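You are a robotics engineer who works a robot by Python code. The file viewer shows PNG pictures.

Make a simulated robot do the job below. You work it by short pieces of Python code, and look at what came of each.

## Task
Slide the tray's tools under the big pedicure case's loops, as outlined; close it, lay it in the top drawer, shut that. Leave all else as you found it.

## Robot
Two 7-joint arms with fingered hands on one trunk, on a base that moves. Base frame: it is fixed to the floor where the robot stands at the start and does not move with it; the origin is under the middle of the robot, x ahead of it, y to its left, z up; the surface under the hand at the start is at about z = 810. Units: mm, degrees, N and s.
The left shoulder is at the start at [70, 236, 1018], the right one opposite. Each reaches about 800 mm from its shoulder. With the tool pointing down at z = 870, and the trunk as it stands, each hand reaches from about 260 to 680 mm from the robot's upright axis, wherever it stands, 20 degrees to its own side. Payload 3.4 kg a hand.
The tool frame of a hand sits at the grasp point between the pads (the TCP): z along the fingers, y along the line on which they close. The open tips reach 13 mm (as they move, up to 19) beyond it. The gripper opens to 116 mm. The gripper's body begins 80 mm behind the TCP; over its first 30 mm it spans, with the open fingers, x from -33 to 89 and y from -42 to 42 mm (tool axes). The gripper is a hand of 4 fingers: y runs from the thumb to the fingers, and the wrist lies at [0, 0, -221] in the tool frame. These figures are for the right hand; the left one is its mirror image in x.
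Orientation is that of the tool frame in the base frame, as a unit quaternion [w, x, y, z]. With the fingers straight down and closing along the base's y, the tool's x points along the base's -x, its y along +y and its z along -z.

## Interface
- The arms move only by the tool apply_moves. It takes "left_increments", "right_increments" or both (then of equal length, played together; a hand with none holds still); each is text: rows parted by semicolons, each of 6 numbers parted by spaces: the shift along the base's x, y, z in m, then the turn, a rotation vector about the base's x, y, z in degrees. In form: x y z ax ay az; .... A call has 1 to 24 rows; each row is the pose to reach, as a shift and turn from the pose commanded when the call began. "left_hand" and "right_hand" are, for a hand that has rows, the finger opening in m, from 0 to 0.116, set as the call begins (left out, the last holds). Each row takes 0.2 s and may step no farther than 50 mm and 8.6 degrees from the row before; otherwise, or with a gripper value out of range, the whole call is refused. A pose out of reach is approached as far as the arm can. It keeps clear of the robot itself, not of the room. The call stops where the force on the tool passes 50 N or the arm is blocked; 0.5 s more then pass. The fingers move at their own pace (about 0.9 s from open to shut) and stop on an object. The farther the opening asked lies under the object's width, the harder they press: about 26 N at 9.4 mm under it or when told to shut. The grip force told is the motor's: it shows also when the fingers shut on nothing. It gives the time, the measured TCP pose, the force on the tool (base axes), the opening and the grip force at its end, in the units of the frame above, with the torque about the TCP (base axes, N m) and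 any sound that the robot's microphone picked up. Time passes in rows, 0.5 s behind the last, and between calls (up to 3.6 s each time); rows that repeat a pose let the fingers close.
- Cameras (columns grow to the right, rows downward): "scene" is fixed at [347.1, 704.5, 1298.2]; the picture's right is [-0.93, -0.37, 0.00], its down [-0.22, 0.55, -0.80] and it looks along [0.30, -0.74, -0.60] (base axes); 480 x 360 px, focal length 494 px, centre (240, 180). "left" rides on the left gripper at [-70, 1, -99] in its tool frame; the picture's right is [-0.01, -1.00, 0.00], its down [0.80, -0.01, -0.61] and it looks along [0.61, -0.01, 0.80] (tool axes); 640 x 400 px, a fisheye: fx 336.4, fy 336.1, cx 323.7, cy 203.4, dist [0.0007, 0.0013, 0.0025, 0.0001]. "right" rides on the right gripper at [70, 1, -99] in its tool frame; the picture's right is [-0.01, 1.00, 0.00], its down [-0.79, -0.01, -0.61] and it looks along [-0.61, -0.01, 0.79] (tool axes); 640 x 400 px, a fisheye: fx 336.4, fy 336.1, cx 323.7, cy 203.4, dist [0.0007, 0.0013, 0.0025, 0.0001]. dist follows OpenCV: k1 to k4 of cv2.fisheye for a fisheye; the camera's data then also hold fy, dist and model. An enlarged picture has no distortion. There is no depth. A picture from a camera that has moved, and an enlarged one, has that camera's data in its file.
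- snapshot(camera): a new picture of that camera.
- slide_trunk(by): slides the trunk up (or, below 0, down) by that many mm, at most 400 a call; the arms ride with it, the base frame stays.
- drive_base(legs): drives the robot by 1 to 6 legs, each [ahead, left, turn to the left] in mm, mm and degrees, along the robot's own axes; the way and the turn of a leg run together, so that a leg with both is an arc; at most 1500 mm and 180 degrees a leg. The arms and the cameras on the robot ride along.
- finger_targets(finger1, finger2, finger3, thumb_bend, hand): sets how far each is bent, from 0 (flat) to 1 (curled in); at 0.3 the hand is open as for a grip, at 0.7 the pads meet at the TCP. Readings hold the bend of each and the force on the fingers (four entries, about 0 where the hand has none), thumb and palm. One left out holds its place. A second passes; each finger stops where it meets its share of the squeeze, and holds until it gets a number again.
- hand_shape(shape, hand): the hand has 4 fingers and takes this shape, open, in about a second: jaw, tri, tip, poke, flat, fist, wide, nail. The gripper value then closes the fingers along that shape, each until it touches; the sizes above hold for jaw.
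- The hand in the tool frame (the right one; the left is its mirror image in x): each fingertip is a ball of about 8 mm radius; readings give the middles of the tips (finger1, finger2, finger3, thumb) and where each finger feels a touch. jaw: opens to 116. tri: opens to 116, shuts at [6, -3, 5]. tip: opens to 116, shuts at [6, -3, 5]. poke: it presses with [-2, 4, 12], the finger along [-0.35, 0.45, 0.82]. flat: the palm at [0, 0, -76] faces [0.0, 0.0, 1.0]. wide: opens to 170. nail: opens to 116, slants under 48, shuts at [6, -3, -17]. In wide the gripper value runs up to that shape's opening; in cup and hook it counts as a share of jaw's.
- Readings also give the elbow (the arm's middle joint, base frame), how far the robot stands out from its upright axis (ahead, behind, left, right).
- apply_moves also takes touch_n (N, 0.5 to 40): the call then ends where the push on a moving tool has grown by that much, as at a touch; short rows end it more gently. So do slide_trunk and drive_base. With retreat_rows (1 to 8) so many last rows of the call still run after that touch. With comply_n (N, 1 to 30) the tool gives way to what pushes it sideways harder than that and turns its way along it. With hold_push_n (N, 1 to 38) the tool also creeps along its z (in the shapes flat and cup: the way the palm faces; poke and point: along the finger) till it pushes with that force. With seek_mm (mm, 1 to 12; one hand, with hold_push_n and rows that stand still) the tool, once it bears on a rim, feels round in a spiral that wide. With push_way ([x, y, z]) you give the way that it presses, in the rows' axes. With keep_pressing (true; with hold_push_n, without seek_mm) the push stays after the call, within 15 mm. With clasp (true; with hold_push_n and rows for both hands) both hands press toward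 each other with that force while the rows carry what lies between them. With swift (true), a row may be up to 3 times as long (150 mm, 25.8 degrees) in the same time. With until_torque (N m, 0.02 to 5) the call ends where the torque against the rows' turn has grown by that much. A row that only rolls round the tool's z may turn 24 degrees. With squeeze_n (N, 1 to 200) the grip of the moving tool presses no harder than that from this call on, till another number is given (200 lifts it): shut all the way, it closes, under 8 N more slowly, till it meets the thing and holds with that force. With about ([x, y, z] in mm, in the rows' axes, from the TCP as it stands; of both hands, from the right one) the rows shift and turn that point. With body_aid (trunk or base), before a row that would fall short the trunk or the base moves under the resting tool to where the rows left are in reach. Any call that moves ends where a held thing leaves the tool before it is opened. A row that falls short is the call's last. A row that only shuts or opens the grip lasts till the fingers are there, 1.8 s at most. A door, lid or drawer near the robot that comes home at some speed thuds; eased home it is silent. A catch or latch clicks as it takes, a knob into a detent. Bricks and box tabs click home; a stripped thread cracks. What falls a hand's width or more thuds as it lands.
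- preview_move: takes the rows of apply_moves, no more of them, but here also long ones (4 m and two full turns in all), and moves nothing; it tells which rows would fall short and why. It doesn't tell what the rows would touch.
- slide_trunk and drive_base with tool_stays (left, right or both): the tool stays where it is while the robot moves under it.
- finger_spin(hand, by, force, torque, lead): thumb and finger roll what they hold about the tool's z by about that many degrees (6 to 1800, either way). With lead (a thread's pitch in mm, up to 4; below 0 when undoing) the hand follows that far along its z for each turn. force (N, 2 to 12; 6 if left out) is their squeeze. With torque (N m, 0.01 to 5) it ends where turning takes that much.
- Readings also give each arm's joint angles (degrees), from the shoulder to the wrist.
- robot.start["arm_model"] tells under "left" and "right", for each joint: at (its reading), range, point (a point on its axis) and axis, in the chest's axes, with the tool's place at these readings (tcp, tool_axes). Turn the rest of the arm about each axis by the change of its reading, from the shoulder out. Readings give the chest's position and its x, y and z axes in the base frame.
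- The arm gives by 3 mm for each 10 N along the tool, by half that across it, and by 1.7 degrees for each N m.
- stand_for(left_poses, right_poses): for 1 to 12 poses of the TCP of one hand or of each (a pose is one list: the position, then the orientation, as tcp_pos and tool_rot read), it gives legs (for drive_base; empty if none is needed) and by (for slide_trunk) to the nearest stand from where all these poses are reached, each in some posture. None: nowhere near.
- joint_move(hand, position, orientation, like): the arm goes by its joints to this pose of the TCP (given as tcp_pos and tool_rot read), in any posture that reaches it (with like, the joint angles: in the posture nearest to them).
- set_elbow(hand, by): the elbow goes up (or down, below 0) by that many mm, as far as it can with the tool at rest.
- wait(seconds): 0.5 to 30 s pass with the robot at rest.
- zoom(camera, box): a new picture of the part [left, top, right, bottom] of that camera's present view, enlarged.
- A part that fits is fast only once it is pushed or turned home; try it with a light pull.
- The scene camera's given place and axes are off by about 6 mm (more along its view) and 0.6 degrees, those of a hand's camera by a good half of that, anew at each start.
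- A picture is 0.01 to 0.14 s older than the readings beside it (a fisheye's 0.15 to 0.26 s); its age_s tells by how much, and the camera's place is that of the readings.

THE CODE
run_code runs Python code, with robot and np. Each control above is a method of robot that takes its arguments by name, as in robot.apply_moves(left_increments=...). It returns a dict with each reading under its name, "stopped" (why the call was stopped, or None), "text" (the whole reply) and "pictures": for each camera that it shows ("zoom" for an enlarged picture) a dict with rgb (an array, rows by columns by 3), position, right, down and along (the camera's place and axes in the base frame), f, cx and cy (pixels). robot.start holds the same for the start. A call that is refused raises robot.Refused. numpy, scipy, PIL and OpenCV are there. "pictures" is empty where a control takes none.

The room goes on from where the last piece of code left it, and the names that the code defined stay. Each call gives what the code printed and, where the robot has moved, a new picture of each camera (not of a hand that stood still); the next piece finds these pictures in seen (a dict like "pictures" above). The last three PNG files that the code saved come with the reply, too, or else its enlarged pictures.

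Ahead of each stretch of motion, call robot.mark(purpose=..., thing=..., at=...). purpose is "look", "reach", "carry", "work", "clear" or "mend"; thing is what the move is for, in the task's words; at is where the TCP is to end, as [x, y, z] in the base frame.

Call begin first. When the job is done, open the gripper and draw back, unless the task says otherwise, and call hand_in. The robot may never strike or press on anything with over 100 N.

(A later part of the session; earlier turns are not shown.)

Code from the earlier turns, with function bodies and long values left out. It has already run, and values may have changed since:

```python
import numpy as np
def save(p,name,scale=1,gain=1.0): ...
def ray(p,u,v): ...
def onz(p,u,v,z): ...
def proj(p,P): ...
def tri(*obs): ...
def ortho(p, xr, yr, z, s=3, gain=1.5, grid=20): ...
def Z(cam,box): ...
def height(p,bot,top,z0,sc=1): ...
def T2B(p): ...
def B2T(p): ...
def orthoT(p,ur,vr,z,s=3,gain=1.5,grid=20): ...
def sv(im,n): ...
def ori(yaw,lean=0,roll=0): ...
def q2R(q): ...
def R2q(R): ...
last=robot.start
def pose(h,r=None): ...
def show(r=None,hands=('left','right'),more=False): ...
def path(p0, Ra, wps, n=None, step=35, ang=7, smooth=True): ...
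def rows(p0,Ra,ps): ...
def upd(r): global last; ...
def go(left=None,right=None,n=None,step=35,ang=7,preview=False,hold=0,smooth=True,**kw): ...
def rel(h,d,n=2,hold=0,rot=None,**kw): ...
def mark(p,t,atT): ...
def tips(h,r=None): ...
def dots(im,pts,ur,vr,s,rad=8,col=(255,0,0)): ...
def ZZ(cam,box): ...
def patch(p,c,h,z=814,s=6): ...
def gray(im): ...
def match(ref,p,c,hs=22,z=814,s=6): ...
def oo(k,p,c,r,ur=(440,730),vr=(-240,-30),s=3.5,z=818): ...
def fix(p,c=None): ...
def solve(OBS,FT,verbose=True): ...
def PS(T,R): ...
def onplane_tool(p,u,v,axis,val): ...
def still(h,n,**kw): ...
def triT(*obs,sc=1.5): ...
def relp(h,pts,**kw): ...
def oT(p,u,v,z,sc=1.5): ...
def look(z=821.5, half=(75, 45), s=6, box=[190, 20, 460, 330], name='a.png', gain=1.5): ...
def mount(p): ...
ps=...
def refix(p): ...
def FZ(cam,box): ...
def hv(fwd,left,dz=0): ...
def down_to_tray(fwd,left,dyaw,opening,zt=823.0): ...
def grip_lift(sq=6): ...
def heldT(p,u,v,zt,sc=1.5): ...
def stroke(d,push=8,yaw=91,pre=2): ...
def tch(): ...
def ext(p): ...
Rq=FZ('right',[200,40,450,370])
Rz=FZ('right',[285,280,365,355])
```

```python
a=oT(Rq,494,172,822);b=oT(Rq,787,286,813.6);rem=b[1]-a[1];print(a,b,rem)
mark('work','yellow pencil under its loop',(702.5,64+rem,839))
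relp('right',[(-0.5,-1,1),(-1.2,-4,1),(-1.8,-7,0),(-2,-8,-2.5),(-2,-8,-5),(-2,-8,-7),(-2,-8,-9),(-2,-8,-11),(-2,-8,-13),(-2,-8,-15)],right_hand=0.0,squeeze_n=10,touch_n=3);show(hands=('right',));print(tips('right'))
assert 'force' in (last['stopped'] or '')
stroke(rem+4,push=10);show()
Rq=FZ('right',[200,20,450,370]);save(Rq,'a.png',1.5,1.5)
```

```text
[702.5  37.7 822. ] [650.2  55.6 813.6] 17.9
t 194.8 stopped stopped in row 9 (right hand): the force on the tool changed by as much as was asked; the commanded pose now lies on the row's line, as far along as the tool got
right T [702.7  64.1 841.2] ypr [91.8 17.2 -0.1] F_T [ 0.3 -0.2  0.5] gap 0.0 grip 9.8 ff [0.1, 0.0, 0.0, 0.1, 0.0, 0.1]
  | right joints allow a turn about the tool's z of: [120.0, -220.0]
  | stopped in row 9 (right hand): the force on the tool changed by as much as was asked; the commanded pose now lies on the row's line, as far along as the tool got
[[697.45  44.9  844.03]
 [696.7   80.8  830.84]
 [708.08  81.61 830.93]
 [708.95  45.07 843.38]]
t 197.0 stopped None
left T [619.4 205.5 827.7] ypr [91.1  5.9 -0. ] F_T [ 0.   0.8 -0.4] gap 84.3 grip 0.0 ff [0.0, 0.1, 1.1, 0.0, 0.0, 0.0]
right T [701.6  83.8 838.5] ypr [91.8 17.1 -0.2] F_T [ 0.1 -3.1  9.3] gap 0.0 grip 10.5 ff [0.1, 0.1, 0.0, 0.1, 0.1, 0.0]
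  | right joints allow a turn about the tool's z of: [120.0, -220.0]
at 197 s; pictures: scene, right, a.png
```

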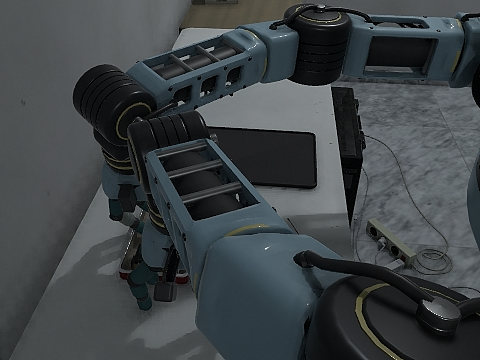

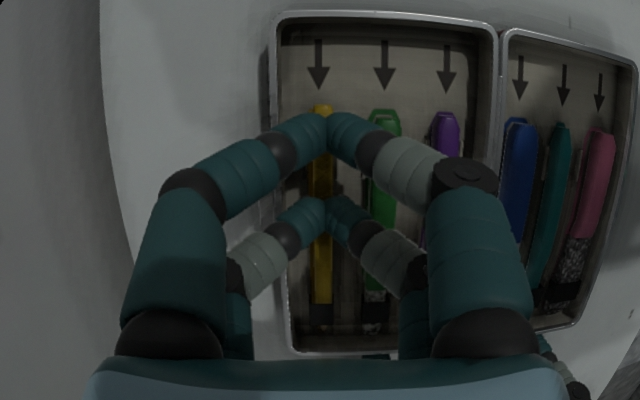

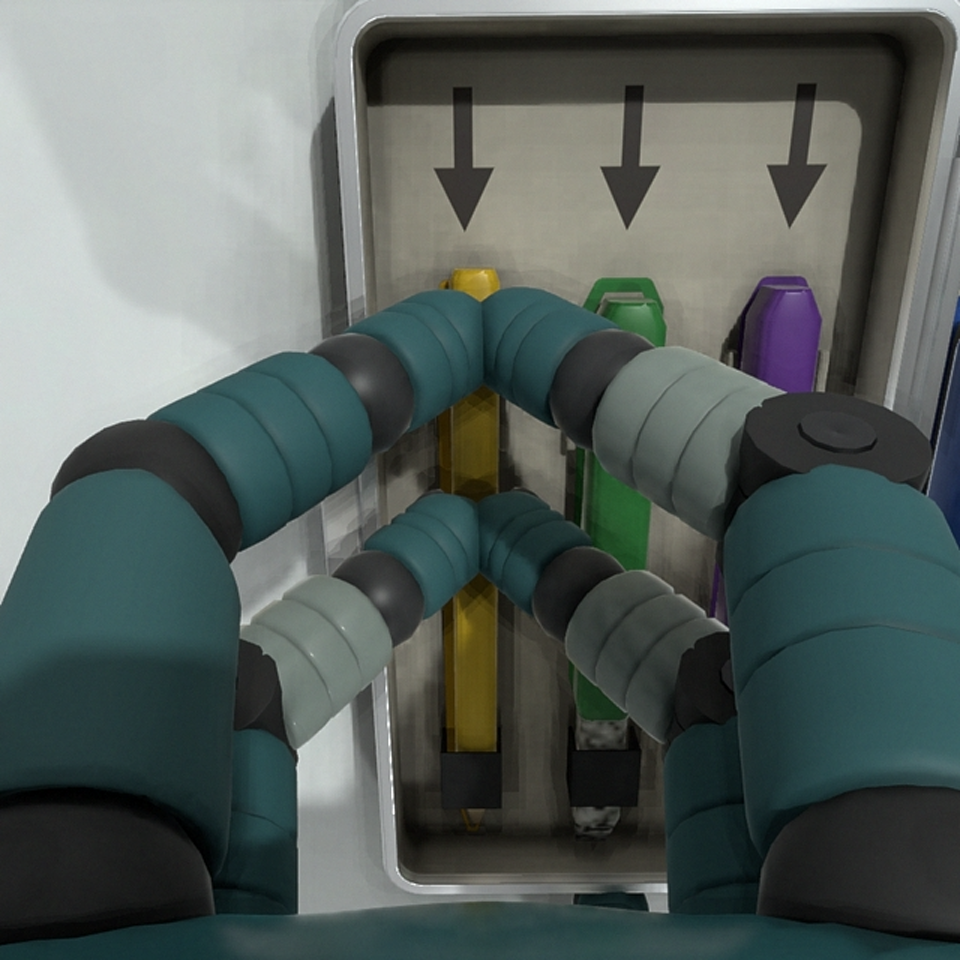

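```python
import inspect
show()
```

```text
t 197.0 stopped None
left T [619.4 205.5 827.7] ypr [91.1  5.9 -0. ] F_T [ 0.   0.8 -0.4] gap 84.3 grip 0.0 ff [0.0, 0.1, 1.1, 0.0, 0.0, 0.0]
right T [701.6  83.8 838.5] ypr [91.8 17.1 -0.2] F_T [ 0.1 -3.1  9.3] gap 0.0 grip 10.5 ff [0.1, 0.1, 0.0, 0.1, 0.1, 0.0]
  | right joints allow a turn about the tool's z of: [120.0, -220.0]
at 197 s; pictures: none, as the robot has not moved
```

```python
pl=FZ('left',[140,0,500,360]);save(pl,'a.png',1.5,1.4)
pr=FZ('right',[140,0,500,360]);save(pr,'b.png',1.5,1.4)
ps=robot.snapshot('scene')['pictures']['scene'];save(ps,'c.png',2,1.2)
print(pl['rgb'].shape)
```

```text
Traceback (most recent call last):
  File "code96", line 3, in <module>
    ps=robot.snapshot('scene')['pictures']['scene'];save(ps,'c.png',2,1.2)
       ~~~~~~~~~~~~~~^^^^^^^^^
TypeError: Robot.__getattr__.<locals>.call() takes 0 positional arguments but 1 was given
at 197 s; pictures: a.png, b.png
```

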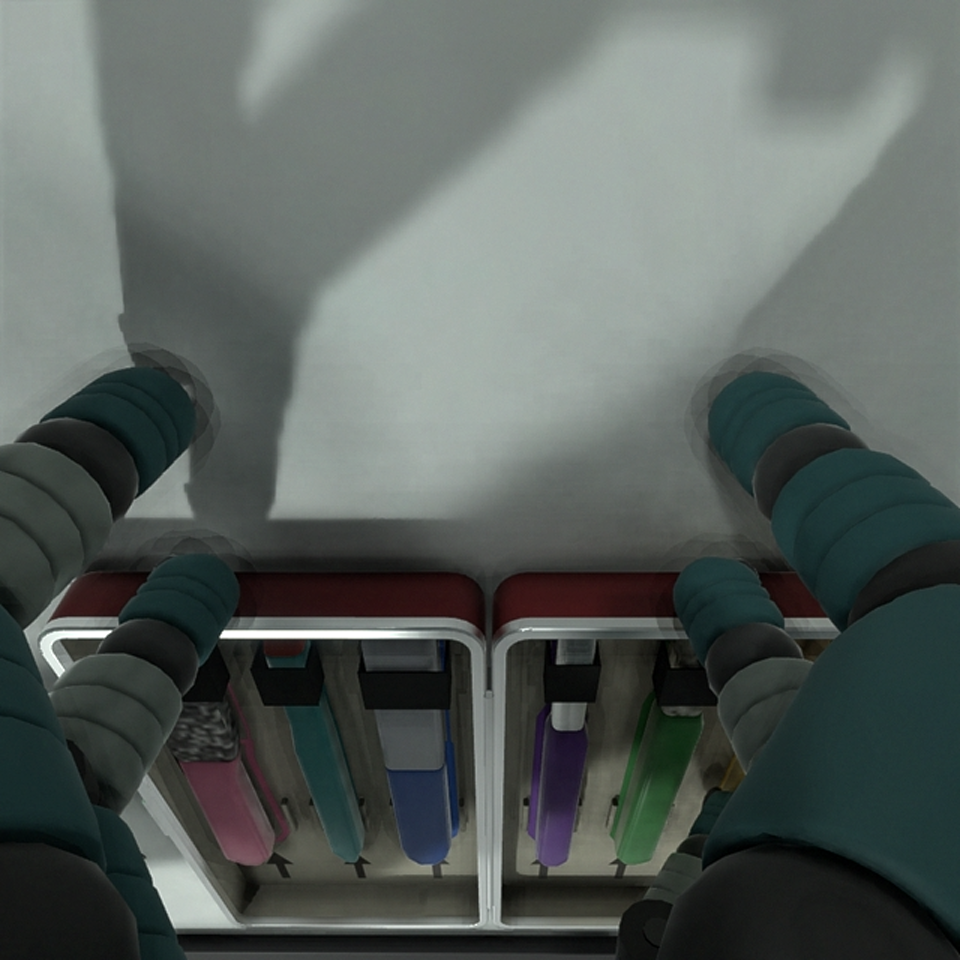

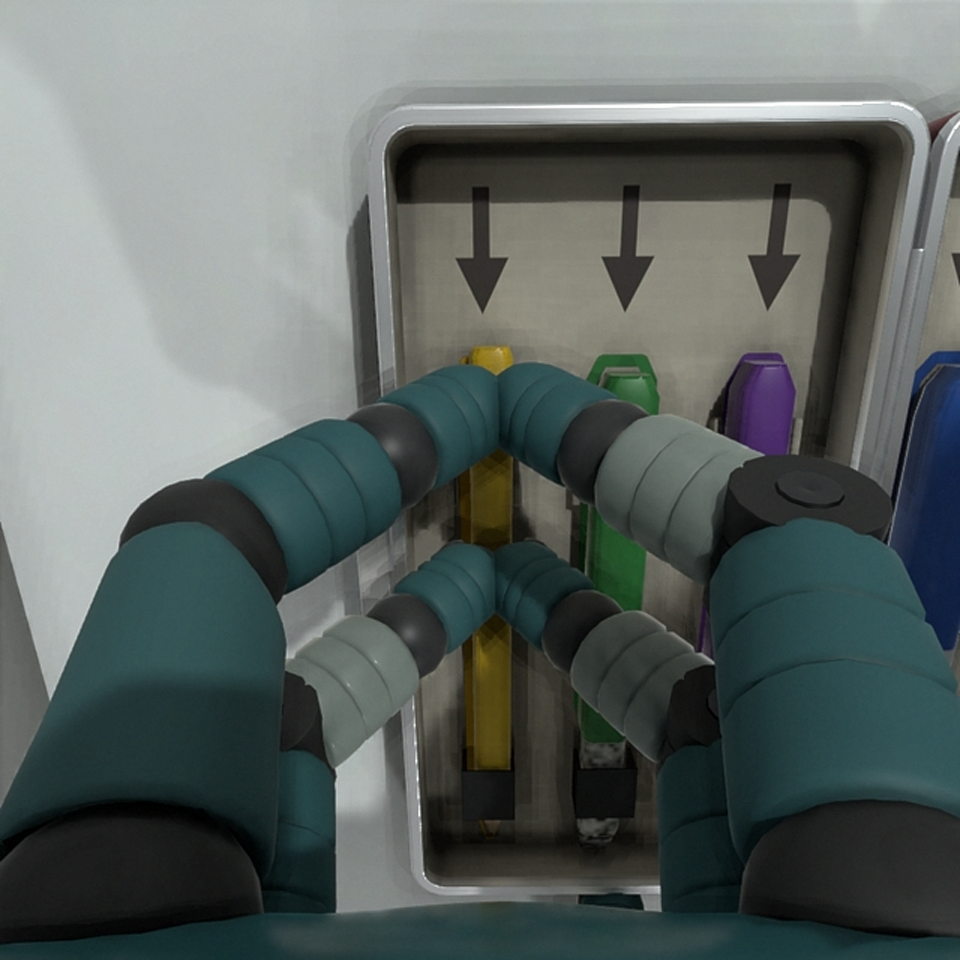

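```python
mark('work','yellow pencil',[701.6,87.5,838.5])
r=stroke(4,push=10,pre=0);show()
pr=FZ('right',[220,60,460,340]);save(pr,'b.png',1.5,1.4)
```

```text
t 197.8 stopped None
left T [619.7 204.3 828.2] ypr [91.1  5.9 -0. ] F_T [ 1.   2.1 -0.5] gap 84.3 grip 0.1 ff [0.1, 0.2, 1.3, 0.0, 0.0, 0.1]
right T [701.6  88.5 837.7] ypr [91.8 17.1 -0.2] F_T [ 1.1 -4.7 11. ] gap 0.0 grip 9.9 ff [0.1, 0.0, 0.1, 0.0, 0.0, 0.0]
  | right joints allow a turn about the tool's z of: [120.0, -220.0]
at 198 s; pictures: scene, right, b.png
```

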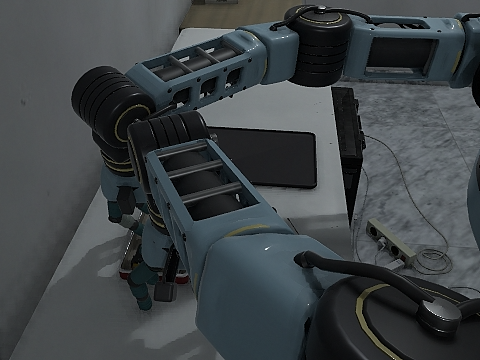

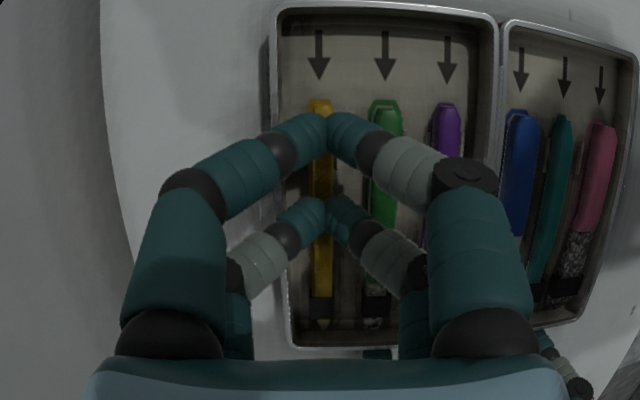

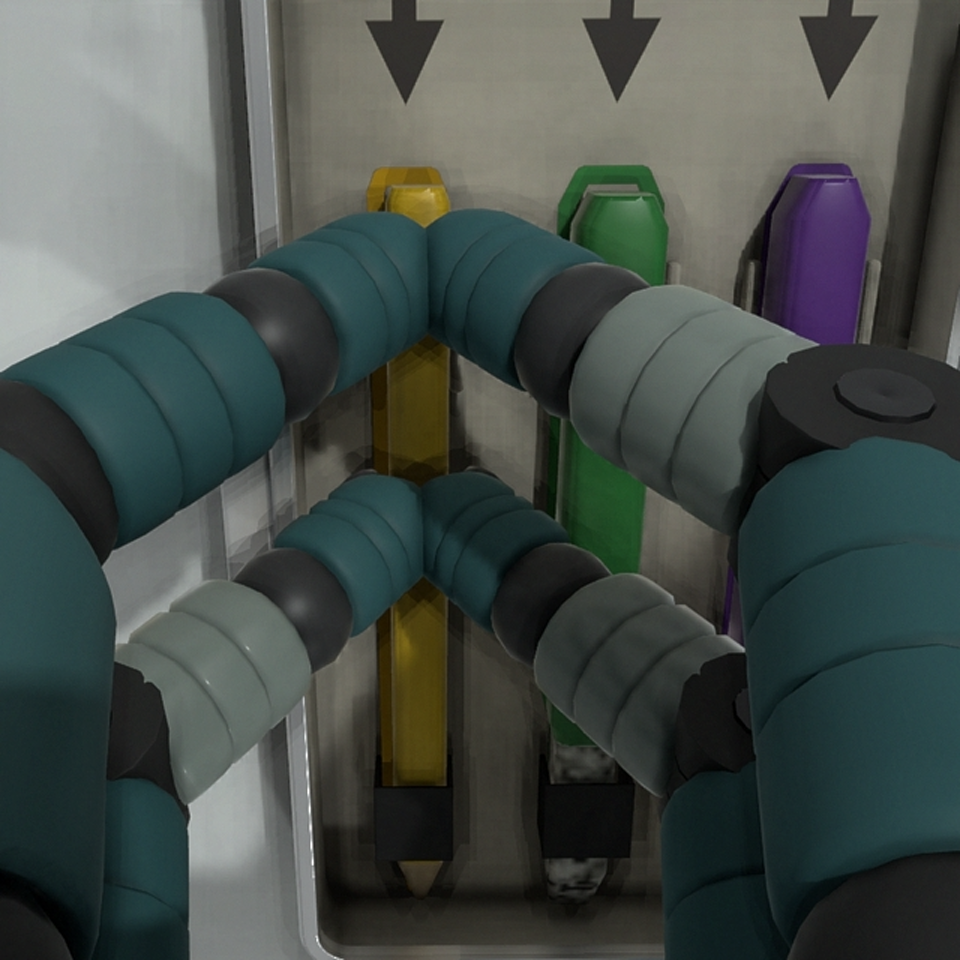

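```python
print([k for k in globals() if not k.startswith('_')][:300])
def toolpt(h,p,px,py,x,sc=1.5):
    pp,RR=pose(h);d=ray(p,px/sc,py/sc)
    if isinstance(d,tuple): d=d[-1]
    o=RR.inv().apply(np.array(p['position'])-pp);d=RR.inv().apply(d);t=(x-o[0])/d[0];return (o+t*d).round(1)
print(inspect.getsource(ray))
for px,py in [(150,410),(88,468),(770,418),(815,480)]: print(toolpt('left',pl,px,py,-19))
for px,py in [(205,590),(160,655),(712,592),(748,657),(60,790),(880,800)]: print(toolpt('left',pl,px,py,19))
print(last['left_fingertips'],last['right_fingertips'])
pl2=FZ('left',[0,40,640,400]);save(pl2,'a.png',1.5,1.4)
```

```text
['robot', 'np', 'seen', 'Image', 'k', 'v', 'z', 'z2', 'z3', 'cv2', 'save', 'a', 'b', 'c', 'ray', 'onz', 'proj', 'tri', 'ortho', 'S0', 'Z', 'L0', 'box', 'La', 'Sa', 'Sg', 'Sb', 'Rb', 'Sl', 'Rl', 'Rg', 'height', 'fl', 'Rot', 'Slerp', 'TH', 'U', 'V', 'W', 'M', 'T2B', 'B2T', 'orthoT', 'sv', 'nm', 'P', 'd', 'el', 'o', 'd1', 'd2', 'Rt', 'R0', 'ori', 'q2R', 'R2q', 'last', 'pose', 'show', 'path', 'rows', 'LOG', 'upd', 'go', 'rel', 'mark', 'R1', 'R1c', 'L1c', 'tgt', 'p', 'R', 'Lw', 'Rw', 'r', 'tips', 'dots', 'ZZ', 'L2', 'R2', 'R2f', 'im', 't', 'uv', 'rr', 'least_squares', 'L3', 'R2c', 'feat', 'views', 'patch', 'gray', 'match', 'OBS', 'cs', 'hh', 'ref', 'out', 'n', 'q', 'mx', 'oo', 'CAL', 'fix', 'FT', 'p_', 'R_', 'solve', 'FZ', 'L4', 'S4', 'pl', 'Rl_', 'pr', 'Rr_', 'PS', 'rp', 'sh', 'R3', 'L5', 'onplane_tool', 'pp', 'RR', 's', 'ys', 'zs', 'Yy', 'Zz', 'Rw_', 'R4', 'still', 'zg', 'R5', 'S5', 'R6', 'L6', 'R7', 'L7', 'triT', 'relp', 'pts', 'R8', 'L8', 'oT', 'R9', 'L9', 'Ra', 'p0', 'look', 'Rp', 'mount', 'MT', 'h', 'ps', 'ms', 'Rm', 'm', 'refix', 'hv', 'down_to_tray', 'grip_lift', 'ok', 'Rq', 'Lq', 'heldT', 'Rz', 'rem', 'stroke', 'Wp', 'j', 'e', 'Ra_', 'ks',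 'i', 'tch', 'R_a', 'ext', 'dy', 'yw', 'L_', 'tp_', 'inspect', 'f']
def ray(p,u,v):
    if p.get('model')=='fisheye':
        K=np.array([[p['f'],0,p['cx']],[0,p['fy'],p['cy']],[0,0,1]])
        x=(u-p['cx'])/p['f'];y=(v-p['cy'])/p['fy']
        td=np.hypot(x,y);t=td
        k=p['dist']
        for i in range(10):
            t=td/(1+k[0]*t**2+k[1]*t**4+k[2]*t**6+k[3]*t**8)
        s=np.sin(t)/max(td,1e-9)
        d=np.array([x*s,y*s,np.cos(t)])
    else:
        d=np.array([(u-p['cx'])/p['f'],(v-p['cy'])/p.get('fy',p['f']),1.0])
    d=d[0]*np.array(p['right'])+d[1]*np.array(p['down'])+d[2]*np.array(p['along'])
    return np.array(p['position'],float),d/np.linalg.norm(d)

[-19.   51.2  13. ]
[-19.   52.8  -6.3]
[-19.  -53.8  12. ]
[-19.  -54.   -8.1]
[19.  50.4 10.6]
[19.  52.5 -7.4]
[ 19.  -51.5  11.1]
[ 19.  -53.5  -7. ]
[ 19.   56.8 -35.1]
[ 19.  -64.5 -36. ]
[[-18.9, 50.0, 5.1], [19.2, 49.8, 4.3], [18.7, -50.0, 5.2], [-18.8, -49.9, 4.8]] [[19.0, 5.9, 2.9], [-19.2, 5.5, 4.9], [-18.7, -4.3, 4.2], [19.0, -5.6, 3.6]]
at 198 s; pictures: a.png
```

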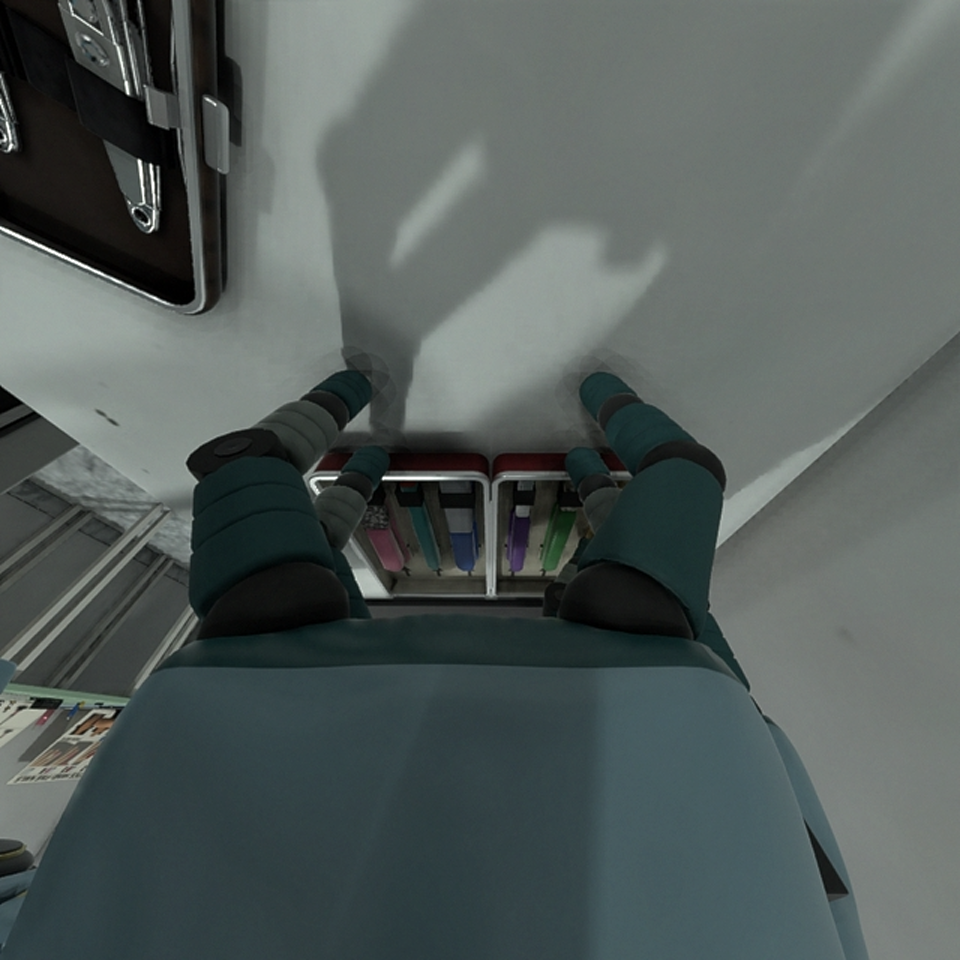

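```python
im=orthoT(pl,(520,740),(140,215),826.5,s=5,grid=10);im=dots(im,tips('left'),(520,740),(140,215),5);sv(im,'a.png')
print(np.round(tips('left'),1))
def tcp_for(ballT,Rr,y,x=0,z=4.5): return np.array(ballT,float)-B2T(Rr.apply([x,y,z]))
for roll,lean in [(-13,0),(-18,0),(-22,0)]:
    Rr=ori(91,lean,roll);a=tcp_for([742,98,850],Rr,-53);b=tcp_for([738,98,820.5],Rr,-53)
    print(roll,a.round(1),b.round(1))
    go(right=[(a,Rr),(b,Rr)],preview=True)
```

```text
[[569.4 221.6 821.2]
 [570.3 183.8 825.9]
 [670.1 186.2 825. ]
 [669.2 223.5 821.5]]
-13 [691.4  97.1 866.3] [687.4  97.1 836.8]
6 every row is in reach
right fingertips at the last pose, as now bent (base frame): [[639.0, 246.0, 831.0], [630.0, 283.0, 829.0], [639.0, 286.0, 828.0], [650.0, 249.0, 828.0]]
-18 [693.   97.1 870.7] [689.   97.1 841.2]
6 every row is in reach
right fingertips at the last pose, as now bent (base frame): [[641.0, 247.0, 836.0], [631.0, 283.0, 834.0], [640.0, 286.0, 832.0], [651.0, 249.0, 832.0]]
-22 [694.6  97.2 874. ] [690.6  97.2 844.5]
7 right hand would fall short: row 4, 5, 6, 7 (row 4: the arm is stretched; short by 4.0 mm and 3.0 degrees; no clear posture reaches the last pose from here; it does with the base 100.0 mm ahead and 0.0 to the left; it does with the tool turned by [8.0, -29.0, 0.0] degrees about the base axes; with body_aid the robot looks for a place from which the rows are in reach)
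right fingertips at the last pose, as now bent (base frame): [[642.0, 247.0, 839.0], [632.0, 284.0, 838.0], [642.0, 286.0, 835.0], [652.0, 250.0, 835.0]]
at 198 s; pictures: scene, a.png
```

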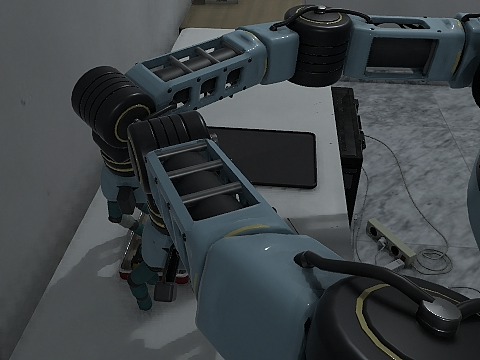

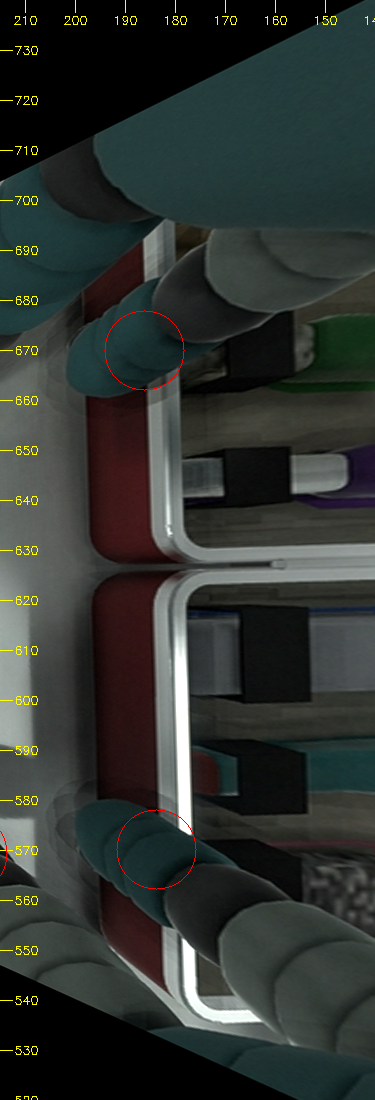

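```python
RH=ori(91,0,-17);aR=tcp_for([745,98,846],RH,-53)
LH=ori(91,-15);aL=tcp_for([578,176.5,846],LH,0,x=19)
mark('reach','lid of the big pedicure case',tcp_for([738,98,820.5],RH,-53))
pR=B2T(pose('right')[0]);pL=B2T(pose('left')[0])
r=go(right=[(pR+[0,0,20],pose('right')[1])],left=[(pL+[0,3,17],pose('left')[1])],n=2);print(r['stopped'])
if not r['stopped']:
    r=go(right=[(aR,RH)],left=[(aL,LH)],n=5,right_hand=0.090,left_hand=0.040,squeeze_n=10)
show(more=True);print(np.round(tips('right'),1),np.round(tips('left'),1))
pr=FZ('right',[100,0,540,400]);save(pr,'b.png',1.5,1.4)
pl=FZ('left',[140,40,500,400]);save(pl,'a.png',1.5,1.4)
```

```text
None
t 201.1 stopped None
left T [579.4 195.5 846.1] ypr [91.2 15.   0. ] F_T [ 0.3 -0.1  0.7] gap 39.6 grip 0.0 ff [0.1, 0.0, 0.1, 0.1, 0.0, 0.1]
   tips [[-19.5, 27.6, 4.1], [19.3, 27.5, 3.8], [19.3, -27.6, 4.9], [-18.6, -28.2, 3.5]] j [109.2, 41.9, -105.0, 111.2, -71.6, 69.3, 66.3] elbow [ 427.  517. 1094.] tq [-0.01, -0.01, -0.01]
right T [697.6  96.1 864.9] ypr [91.4  2.  15.2] F_T [-0.1 -0.7  0.3] gap 90.1 grip 0.2 ff [0.1, 0.0, 0.0, 0.0, 0.0, 0.0]
   tips [[18.8, 52.7, 5.3], [-18.6, 53.2, 4.8], [-19.7, -53.3, 4.0], [19.1, -52.5, 4.4]] j [95.1, -15.3, -84.9, 13.3, -87.0, 109.8, 29.0] elbow [ 471.  -15. 1048.] tq [-0.04, 0.03, 0.0]
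  | left joints allow a turn about the tool's z of: [240.0, -130.0]
  | right joints allow a turn about the tool's z of: [140.0, -200.0]
[[645.8  76.4 874.3]
 [644.6 113.8 873.6]
 [747.5 116.4 846.4]
 [747.5  77.6 847.5]] [[551.4 212.7 837.1]
 [552.3 175.3 847.4]
 [607.4 176.1 846.4]
 [607.2 213.1 837.9]]
at 201 s; pictures: scene, right, left, b.png, a.png
```

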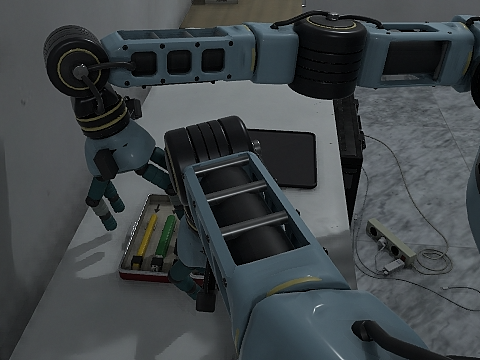

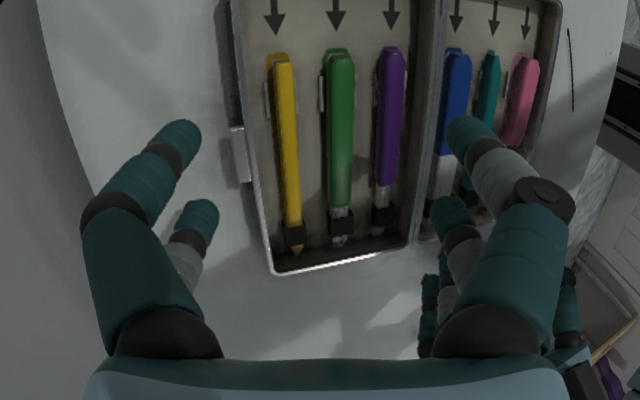

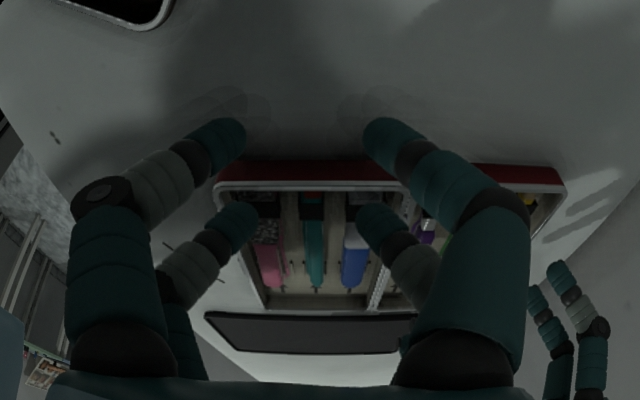

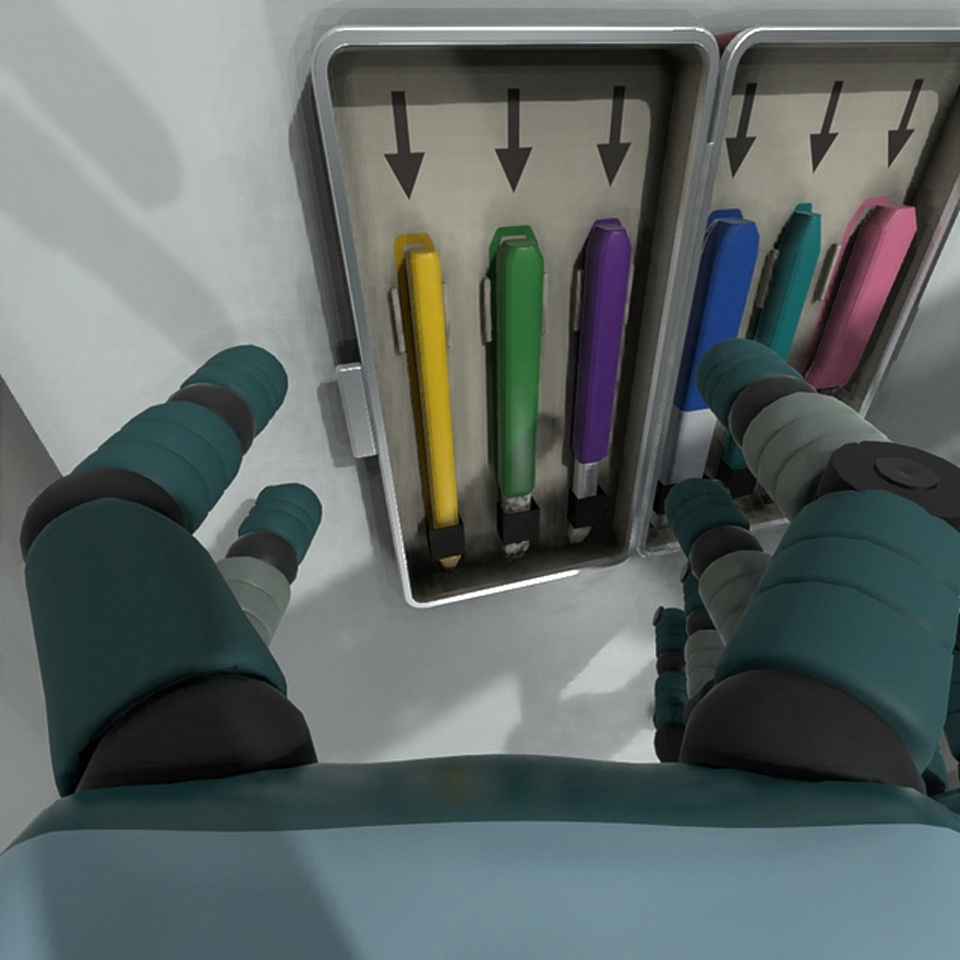

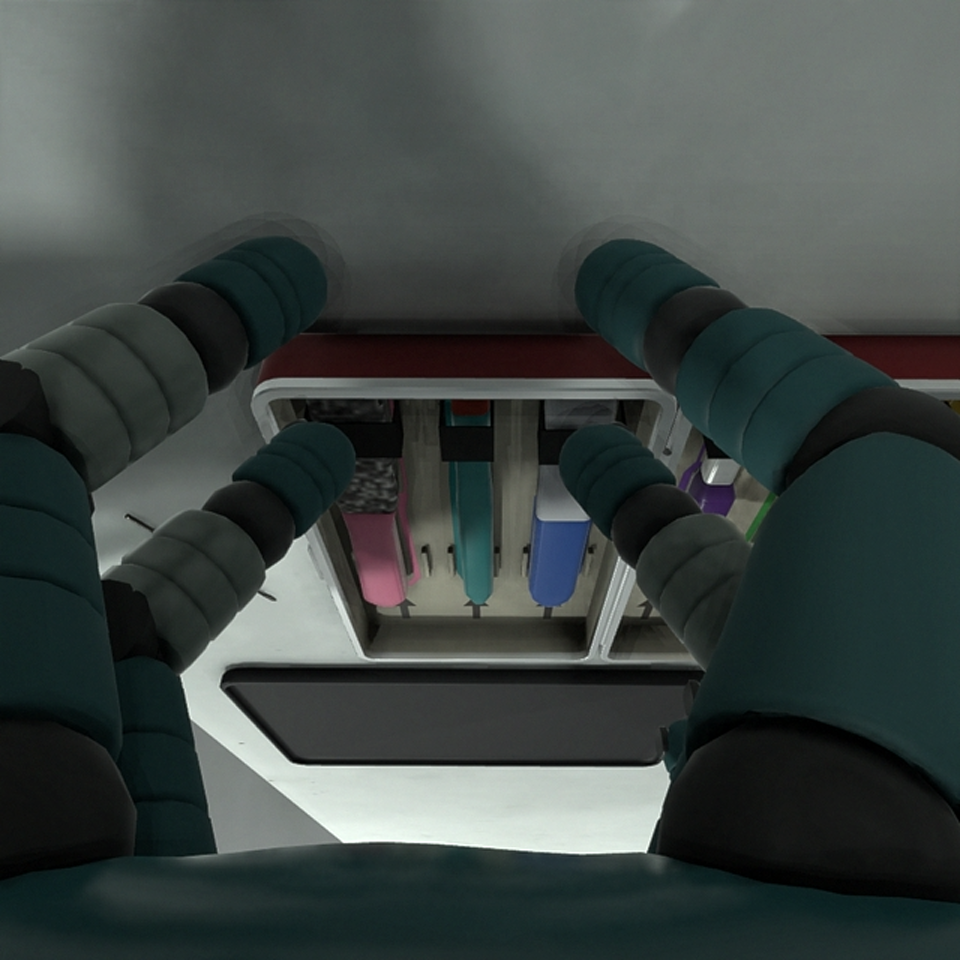

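```python
p1=FZ('right',[440,20,570,150]);save(p1,'a.png',1.5,1.6)
p2=FZ('left',[230,190,390,350]);save(p2,'b.png',1.5,1.6)
im=orthoT(pr,(520,750),(0,190),826.5,s=4.5,grid=10);sv(im,'c.png')
```

```text
at 201 s; pictures: a.png, b.png, c.png
```

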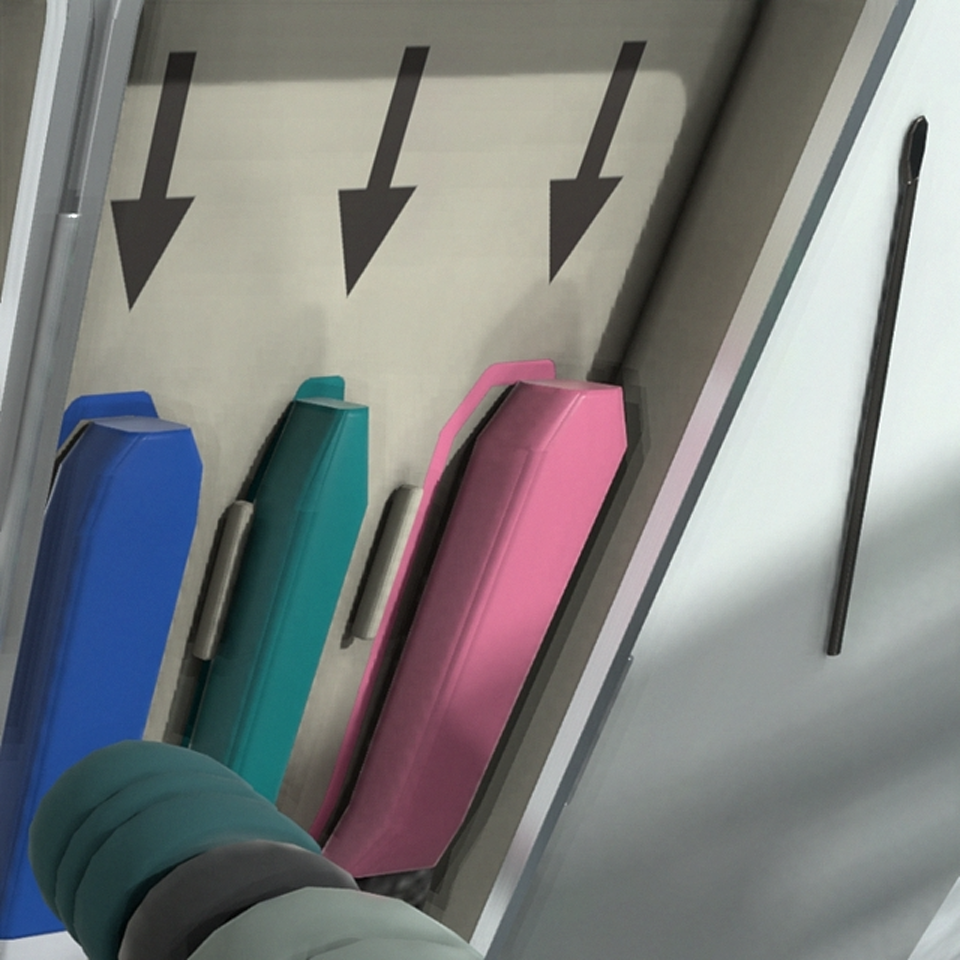

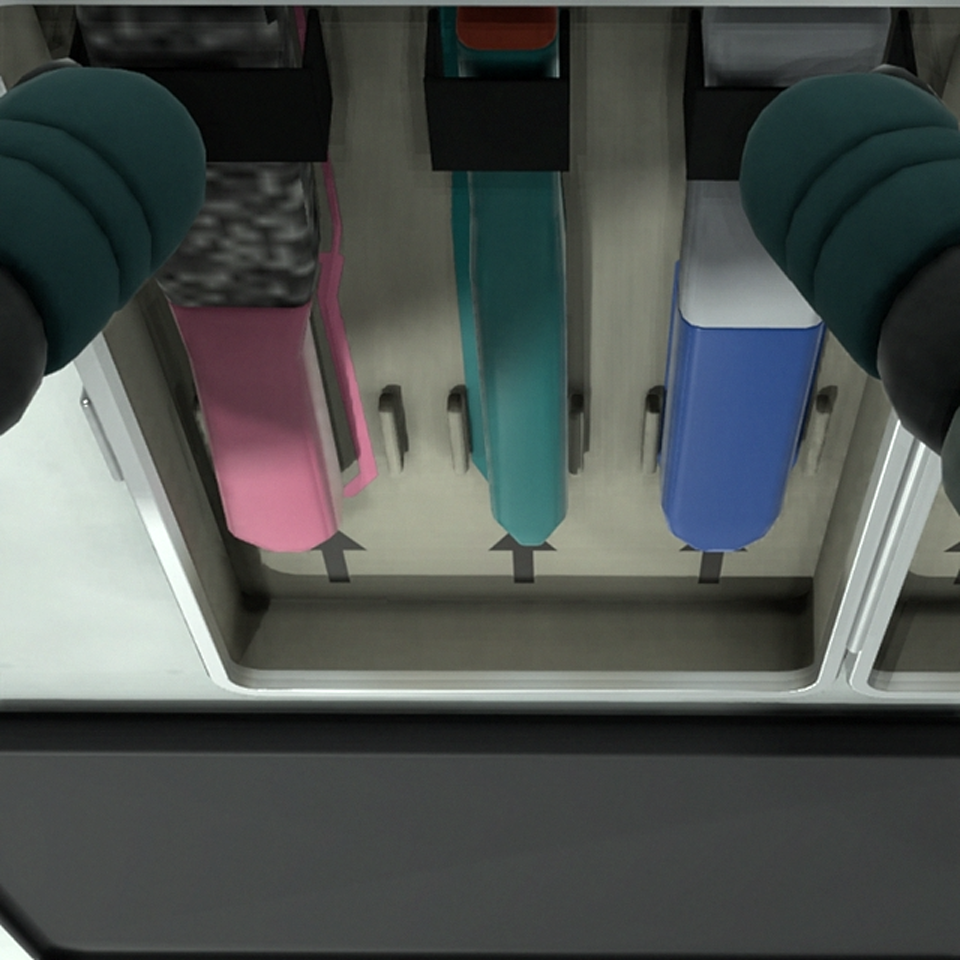

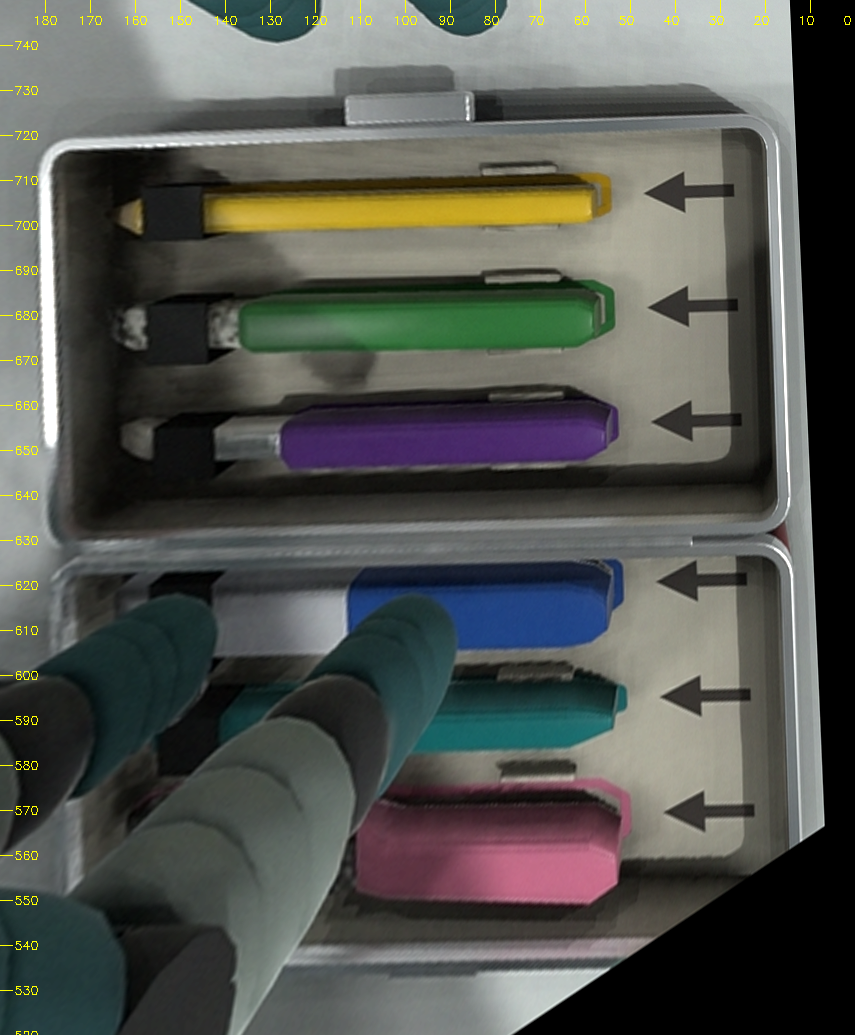

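```python
RH=ori(91.6,0,-16);bR=tcp_for([741,99.5,821.5],RH,-53,x=-19)
bL=tcp_for([579,176.5,838.5],LH,0,x=19)
print(bR,bL)
r=go(right=[(bR,RH)],left=[(bL,LH)],n=5);show()
if not r['stopped']:
    mark('work','hold the lower half of the big pedicure case',bL-[0,0,3])
    r=still('left',5,hold_push_n=8,push_way=[0,0,-1],keep_pressing=True);show()
print(np.round(tips('right'),1),np.round(tips('left'),1));print([l for l in r['text'].split('\n') if 'touch' in l])
pr=FZ('right',[130,60,390,320]);save(pr,'b.png',1.5,1.4)
pl=FZ('left',[140,40,500,400]);save(pl,'a.png',1.5,1.4)
```

```text
[691.84  79.12 840.43] [578.66 196.01 837.93]
t 202.5 stopped None
left T [578.2 196.6 836.1] ypr [90.8 15.1  0.1] F_T [0.7 0.2 0.7] gap 39.7 grip 0.1 ff [0.1, 0.0, 0.1, 0.0, 0.1, 0.0]
right T [689.8  80.3 840.5] ypr [91.5 -0.3 15.6] F_T [0.5 0.2 0.4] gap 90.1 grip 0.1 ff [0.1, 0.0, 0.0, 0.0, 0.0, 0.0]
  | left joints allow a turn about the tool's z of: [240.0, -110.0]
  | right joints allow a turn about the tool's z of: [130.0, -210.0]
t 203.9 stopped None
left T [578.7 196.7 835.6] ypr [90.7 15.3 -0. ] F_T [ 0.7 -0.9  6.9] gap 40.1 grip 0.0 ff [0.0, 2.3, 4.5, 0.0, 0.0, 0.0]
right T [689.2  80.2 840.6] ypr [91.5 -0.3 15.8] F_T [0.2 0.5 0.1] gap 90.1 grip 0.0 ff [0.1, 0.0, 0.0, 0.1, 0.1, 0.0]
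  | left joints allow a turn about the tool's z of: [240.0, -110.0]
[[637.6  60.  849.7]
 [636.3  97.4 850.6]
 [738.9 101.3 822.4]
 [739.   62.5 822. ]] [[550.9 214.1 826.5]
 [551.4 176.7 837. ]
 [606.2 177.8 836.2]
 [606.7 214.  827.3]]
['left_touch: [-, [17.7, 30.2, 12.5], [16.7, -30.0, 13.0], -]']
at 204 s; pictures: scene, right, left, b.png, a.png
```

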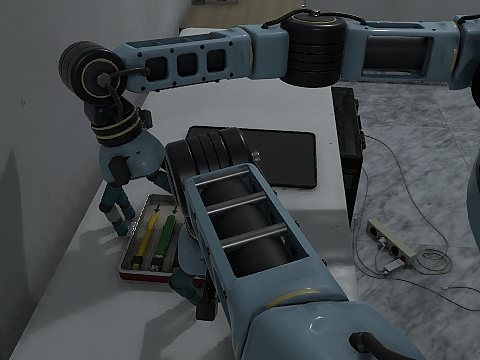

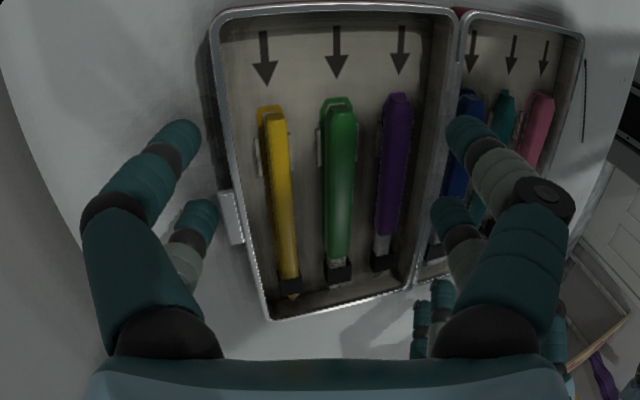

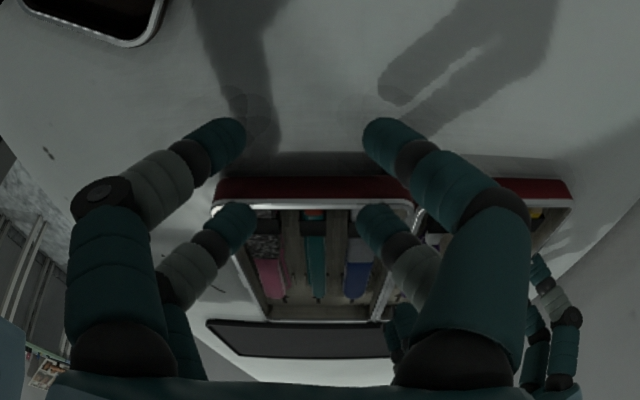

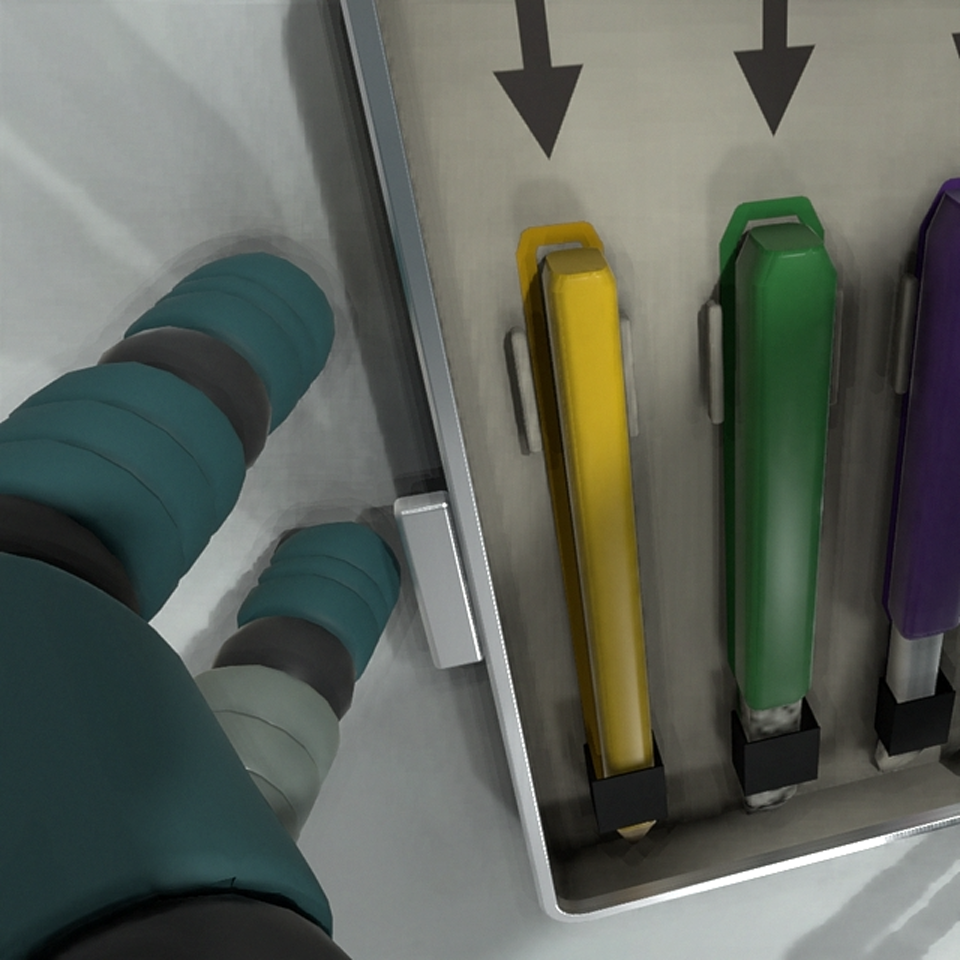

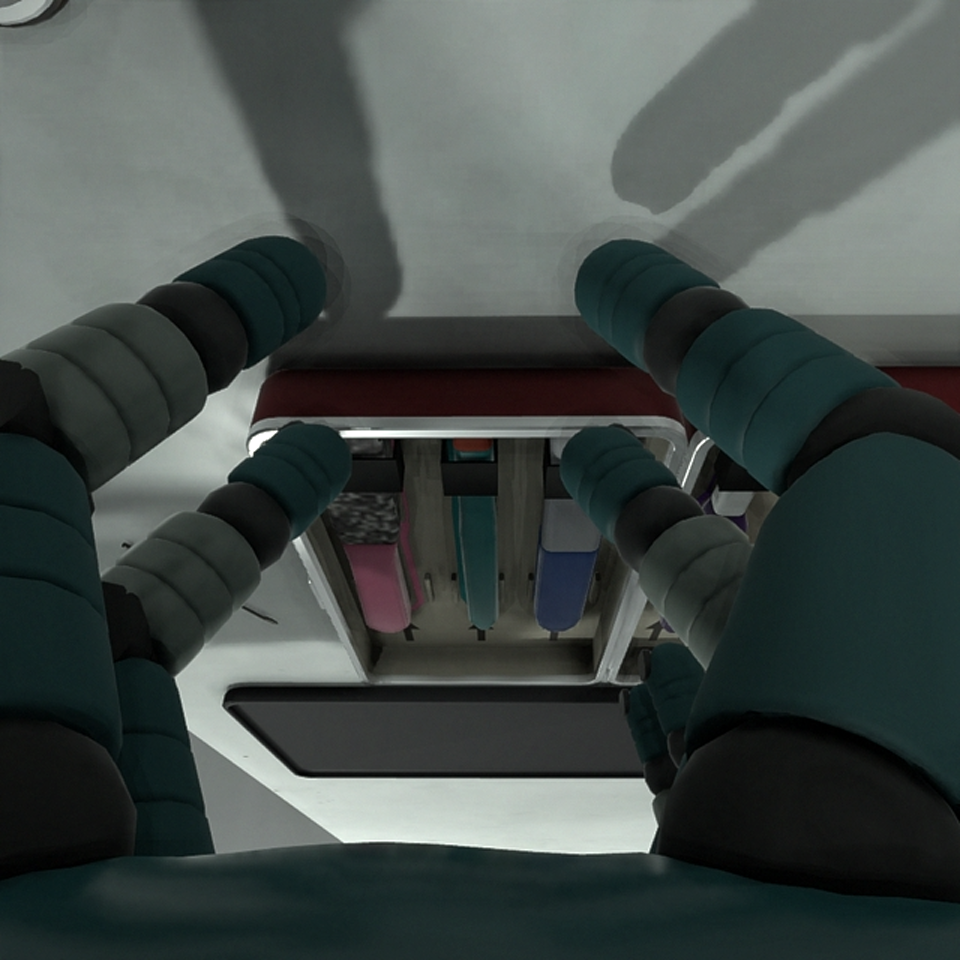

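```python
HG=np.array([629.5,99.5,826.5]);yw=np.radians(1.6);Ur=np.array([np.cos(yw),np.sin(yw),0]);Zz=np.array([0,0,1.])
def lidpt(th,r,w):
    t=np.radians(th);return HG+Ur*(r*np.cos(t)-w*np.sin(t))+Zz*(r*np.sin(t)+w*np.cos(t))
def radial(th): t=np.radians(th);return Ur*np.cos(t)+Zz*np.sin(t)
def play(h,ps,**kw): return upd(robot.apply_moves(**{h+'_increments':rows(*pose(h),[(T2B(p),R_) for p,R_ in ps])},**kw))
def farpose(b,roll,y=-53): 
    Rr=ori(91.6,0,roll);return (tcp_for(b,Rr,y,x=-19),Rr)
mark('work','close the lid of the big pedicure case',farpose(lidpt(22,106,-8),-12)[0])
ps=[farpose(lidpt(0,108,-5.5),-16)]*3+[farpose(lidpt(th,108-th*0.08,-5.5-th*0.1),-16+th*0.2) for th in (2,5,9,13.5,18,22)]
r=play('right',ps,hold_push_n=3,push_way=[float(x) for x in T2B(-radial(10))]);show()
print(np.round(tips('right'),1));print([l for l in r['text'].split('\n') if 'touch' in l])
pr=FZ('right',[100,0,540,400]);save(pr,'b.png',1.5,1.4)
pl=FZ('left',[330,100,630,400]);save(pl,'a.png',1.5,1.4)
```

```text
t 206.2 stopped None
left T [578.7 196.7 835.8] ypr [90.6 15.4 -0.3] F_T [-1.   1.6  9.4] gap 39.9 grip 0.1 ff [0.0, 3.2, 5.3, 0.0, 0.1, 0.0]
right T [674.3  82.2 872.4] ypr [92.   0.5 11.4] F_T [-0.1  0.  -0.2] gap 90.8 grip 0.1 ff [0.0, 0.0, 0.0, 0.1, 0.0, 0.1]
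  | right joints allow a turn about the tool's z of: [120.0, -210.0]
[[622.2  61.6 877.8]
 [620.5  99.  878. ]
 [725.  103.5 857.8]
 [725.5  64.7 857.9]]
['left_touch: [-, [16.4, 30.0, 13.4], [15.9, -30.0, 13.8], -]']
at 206 s; pictures: scene, right, b.png, a.png
```

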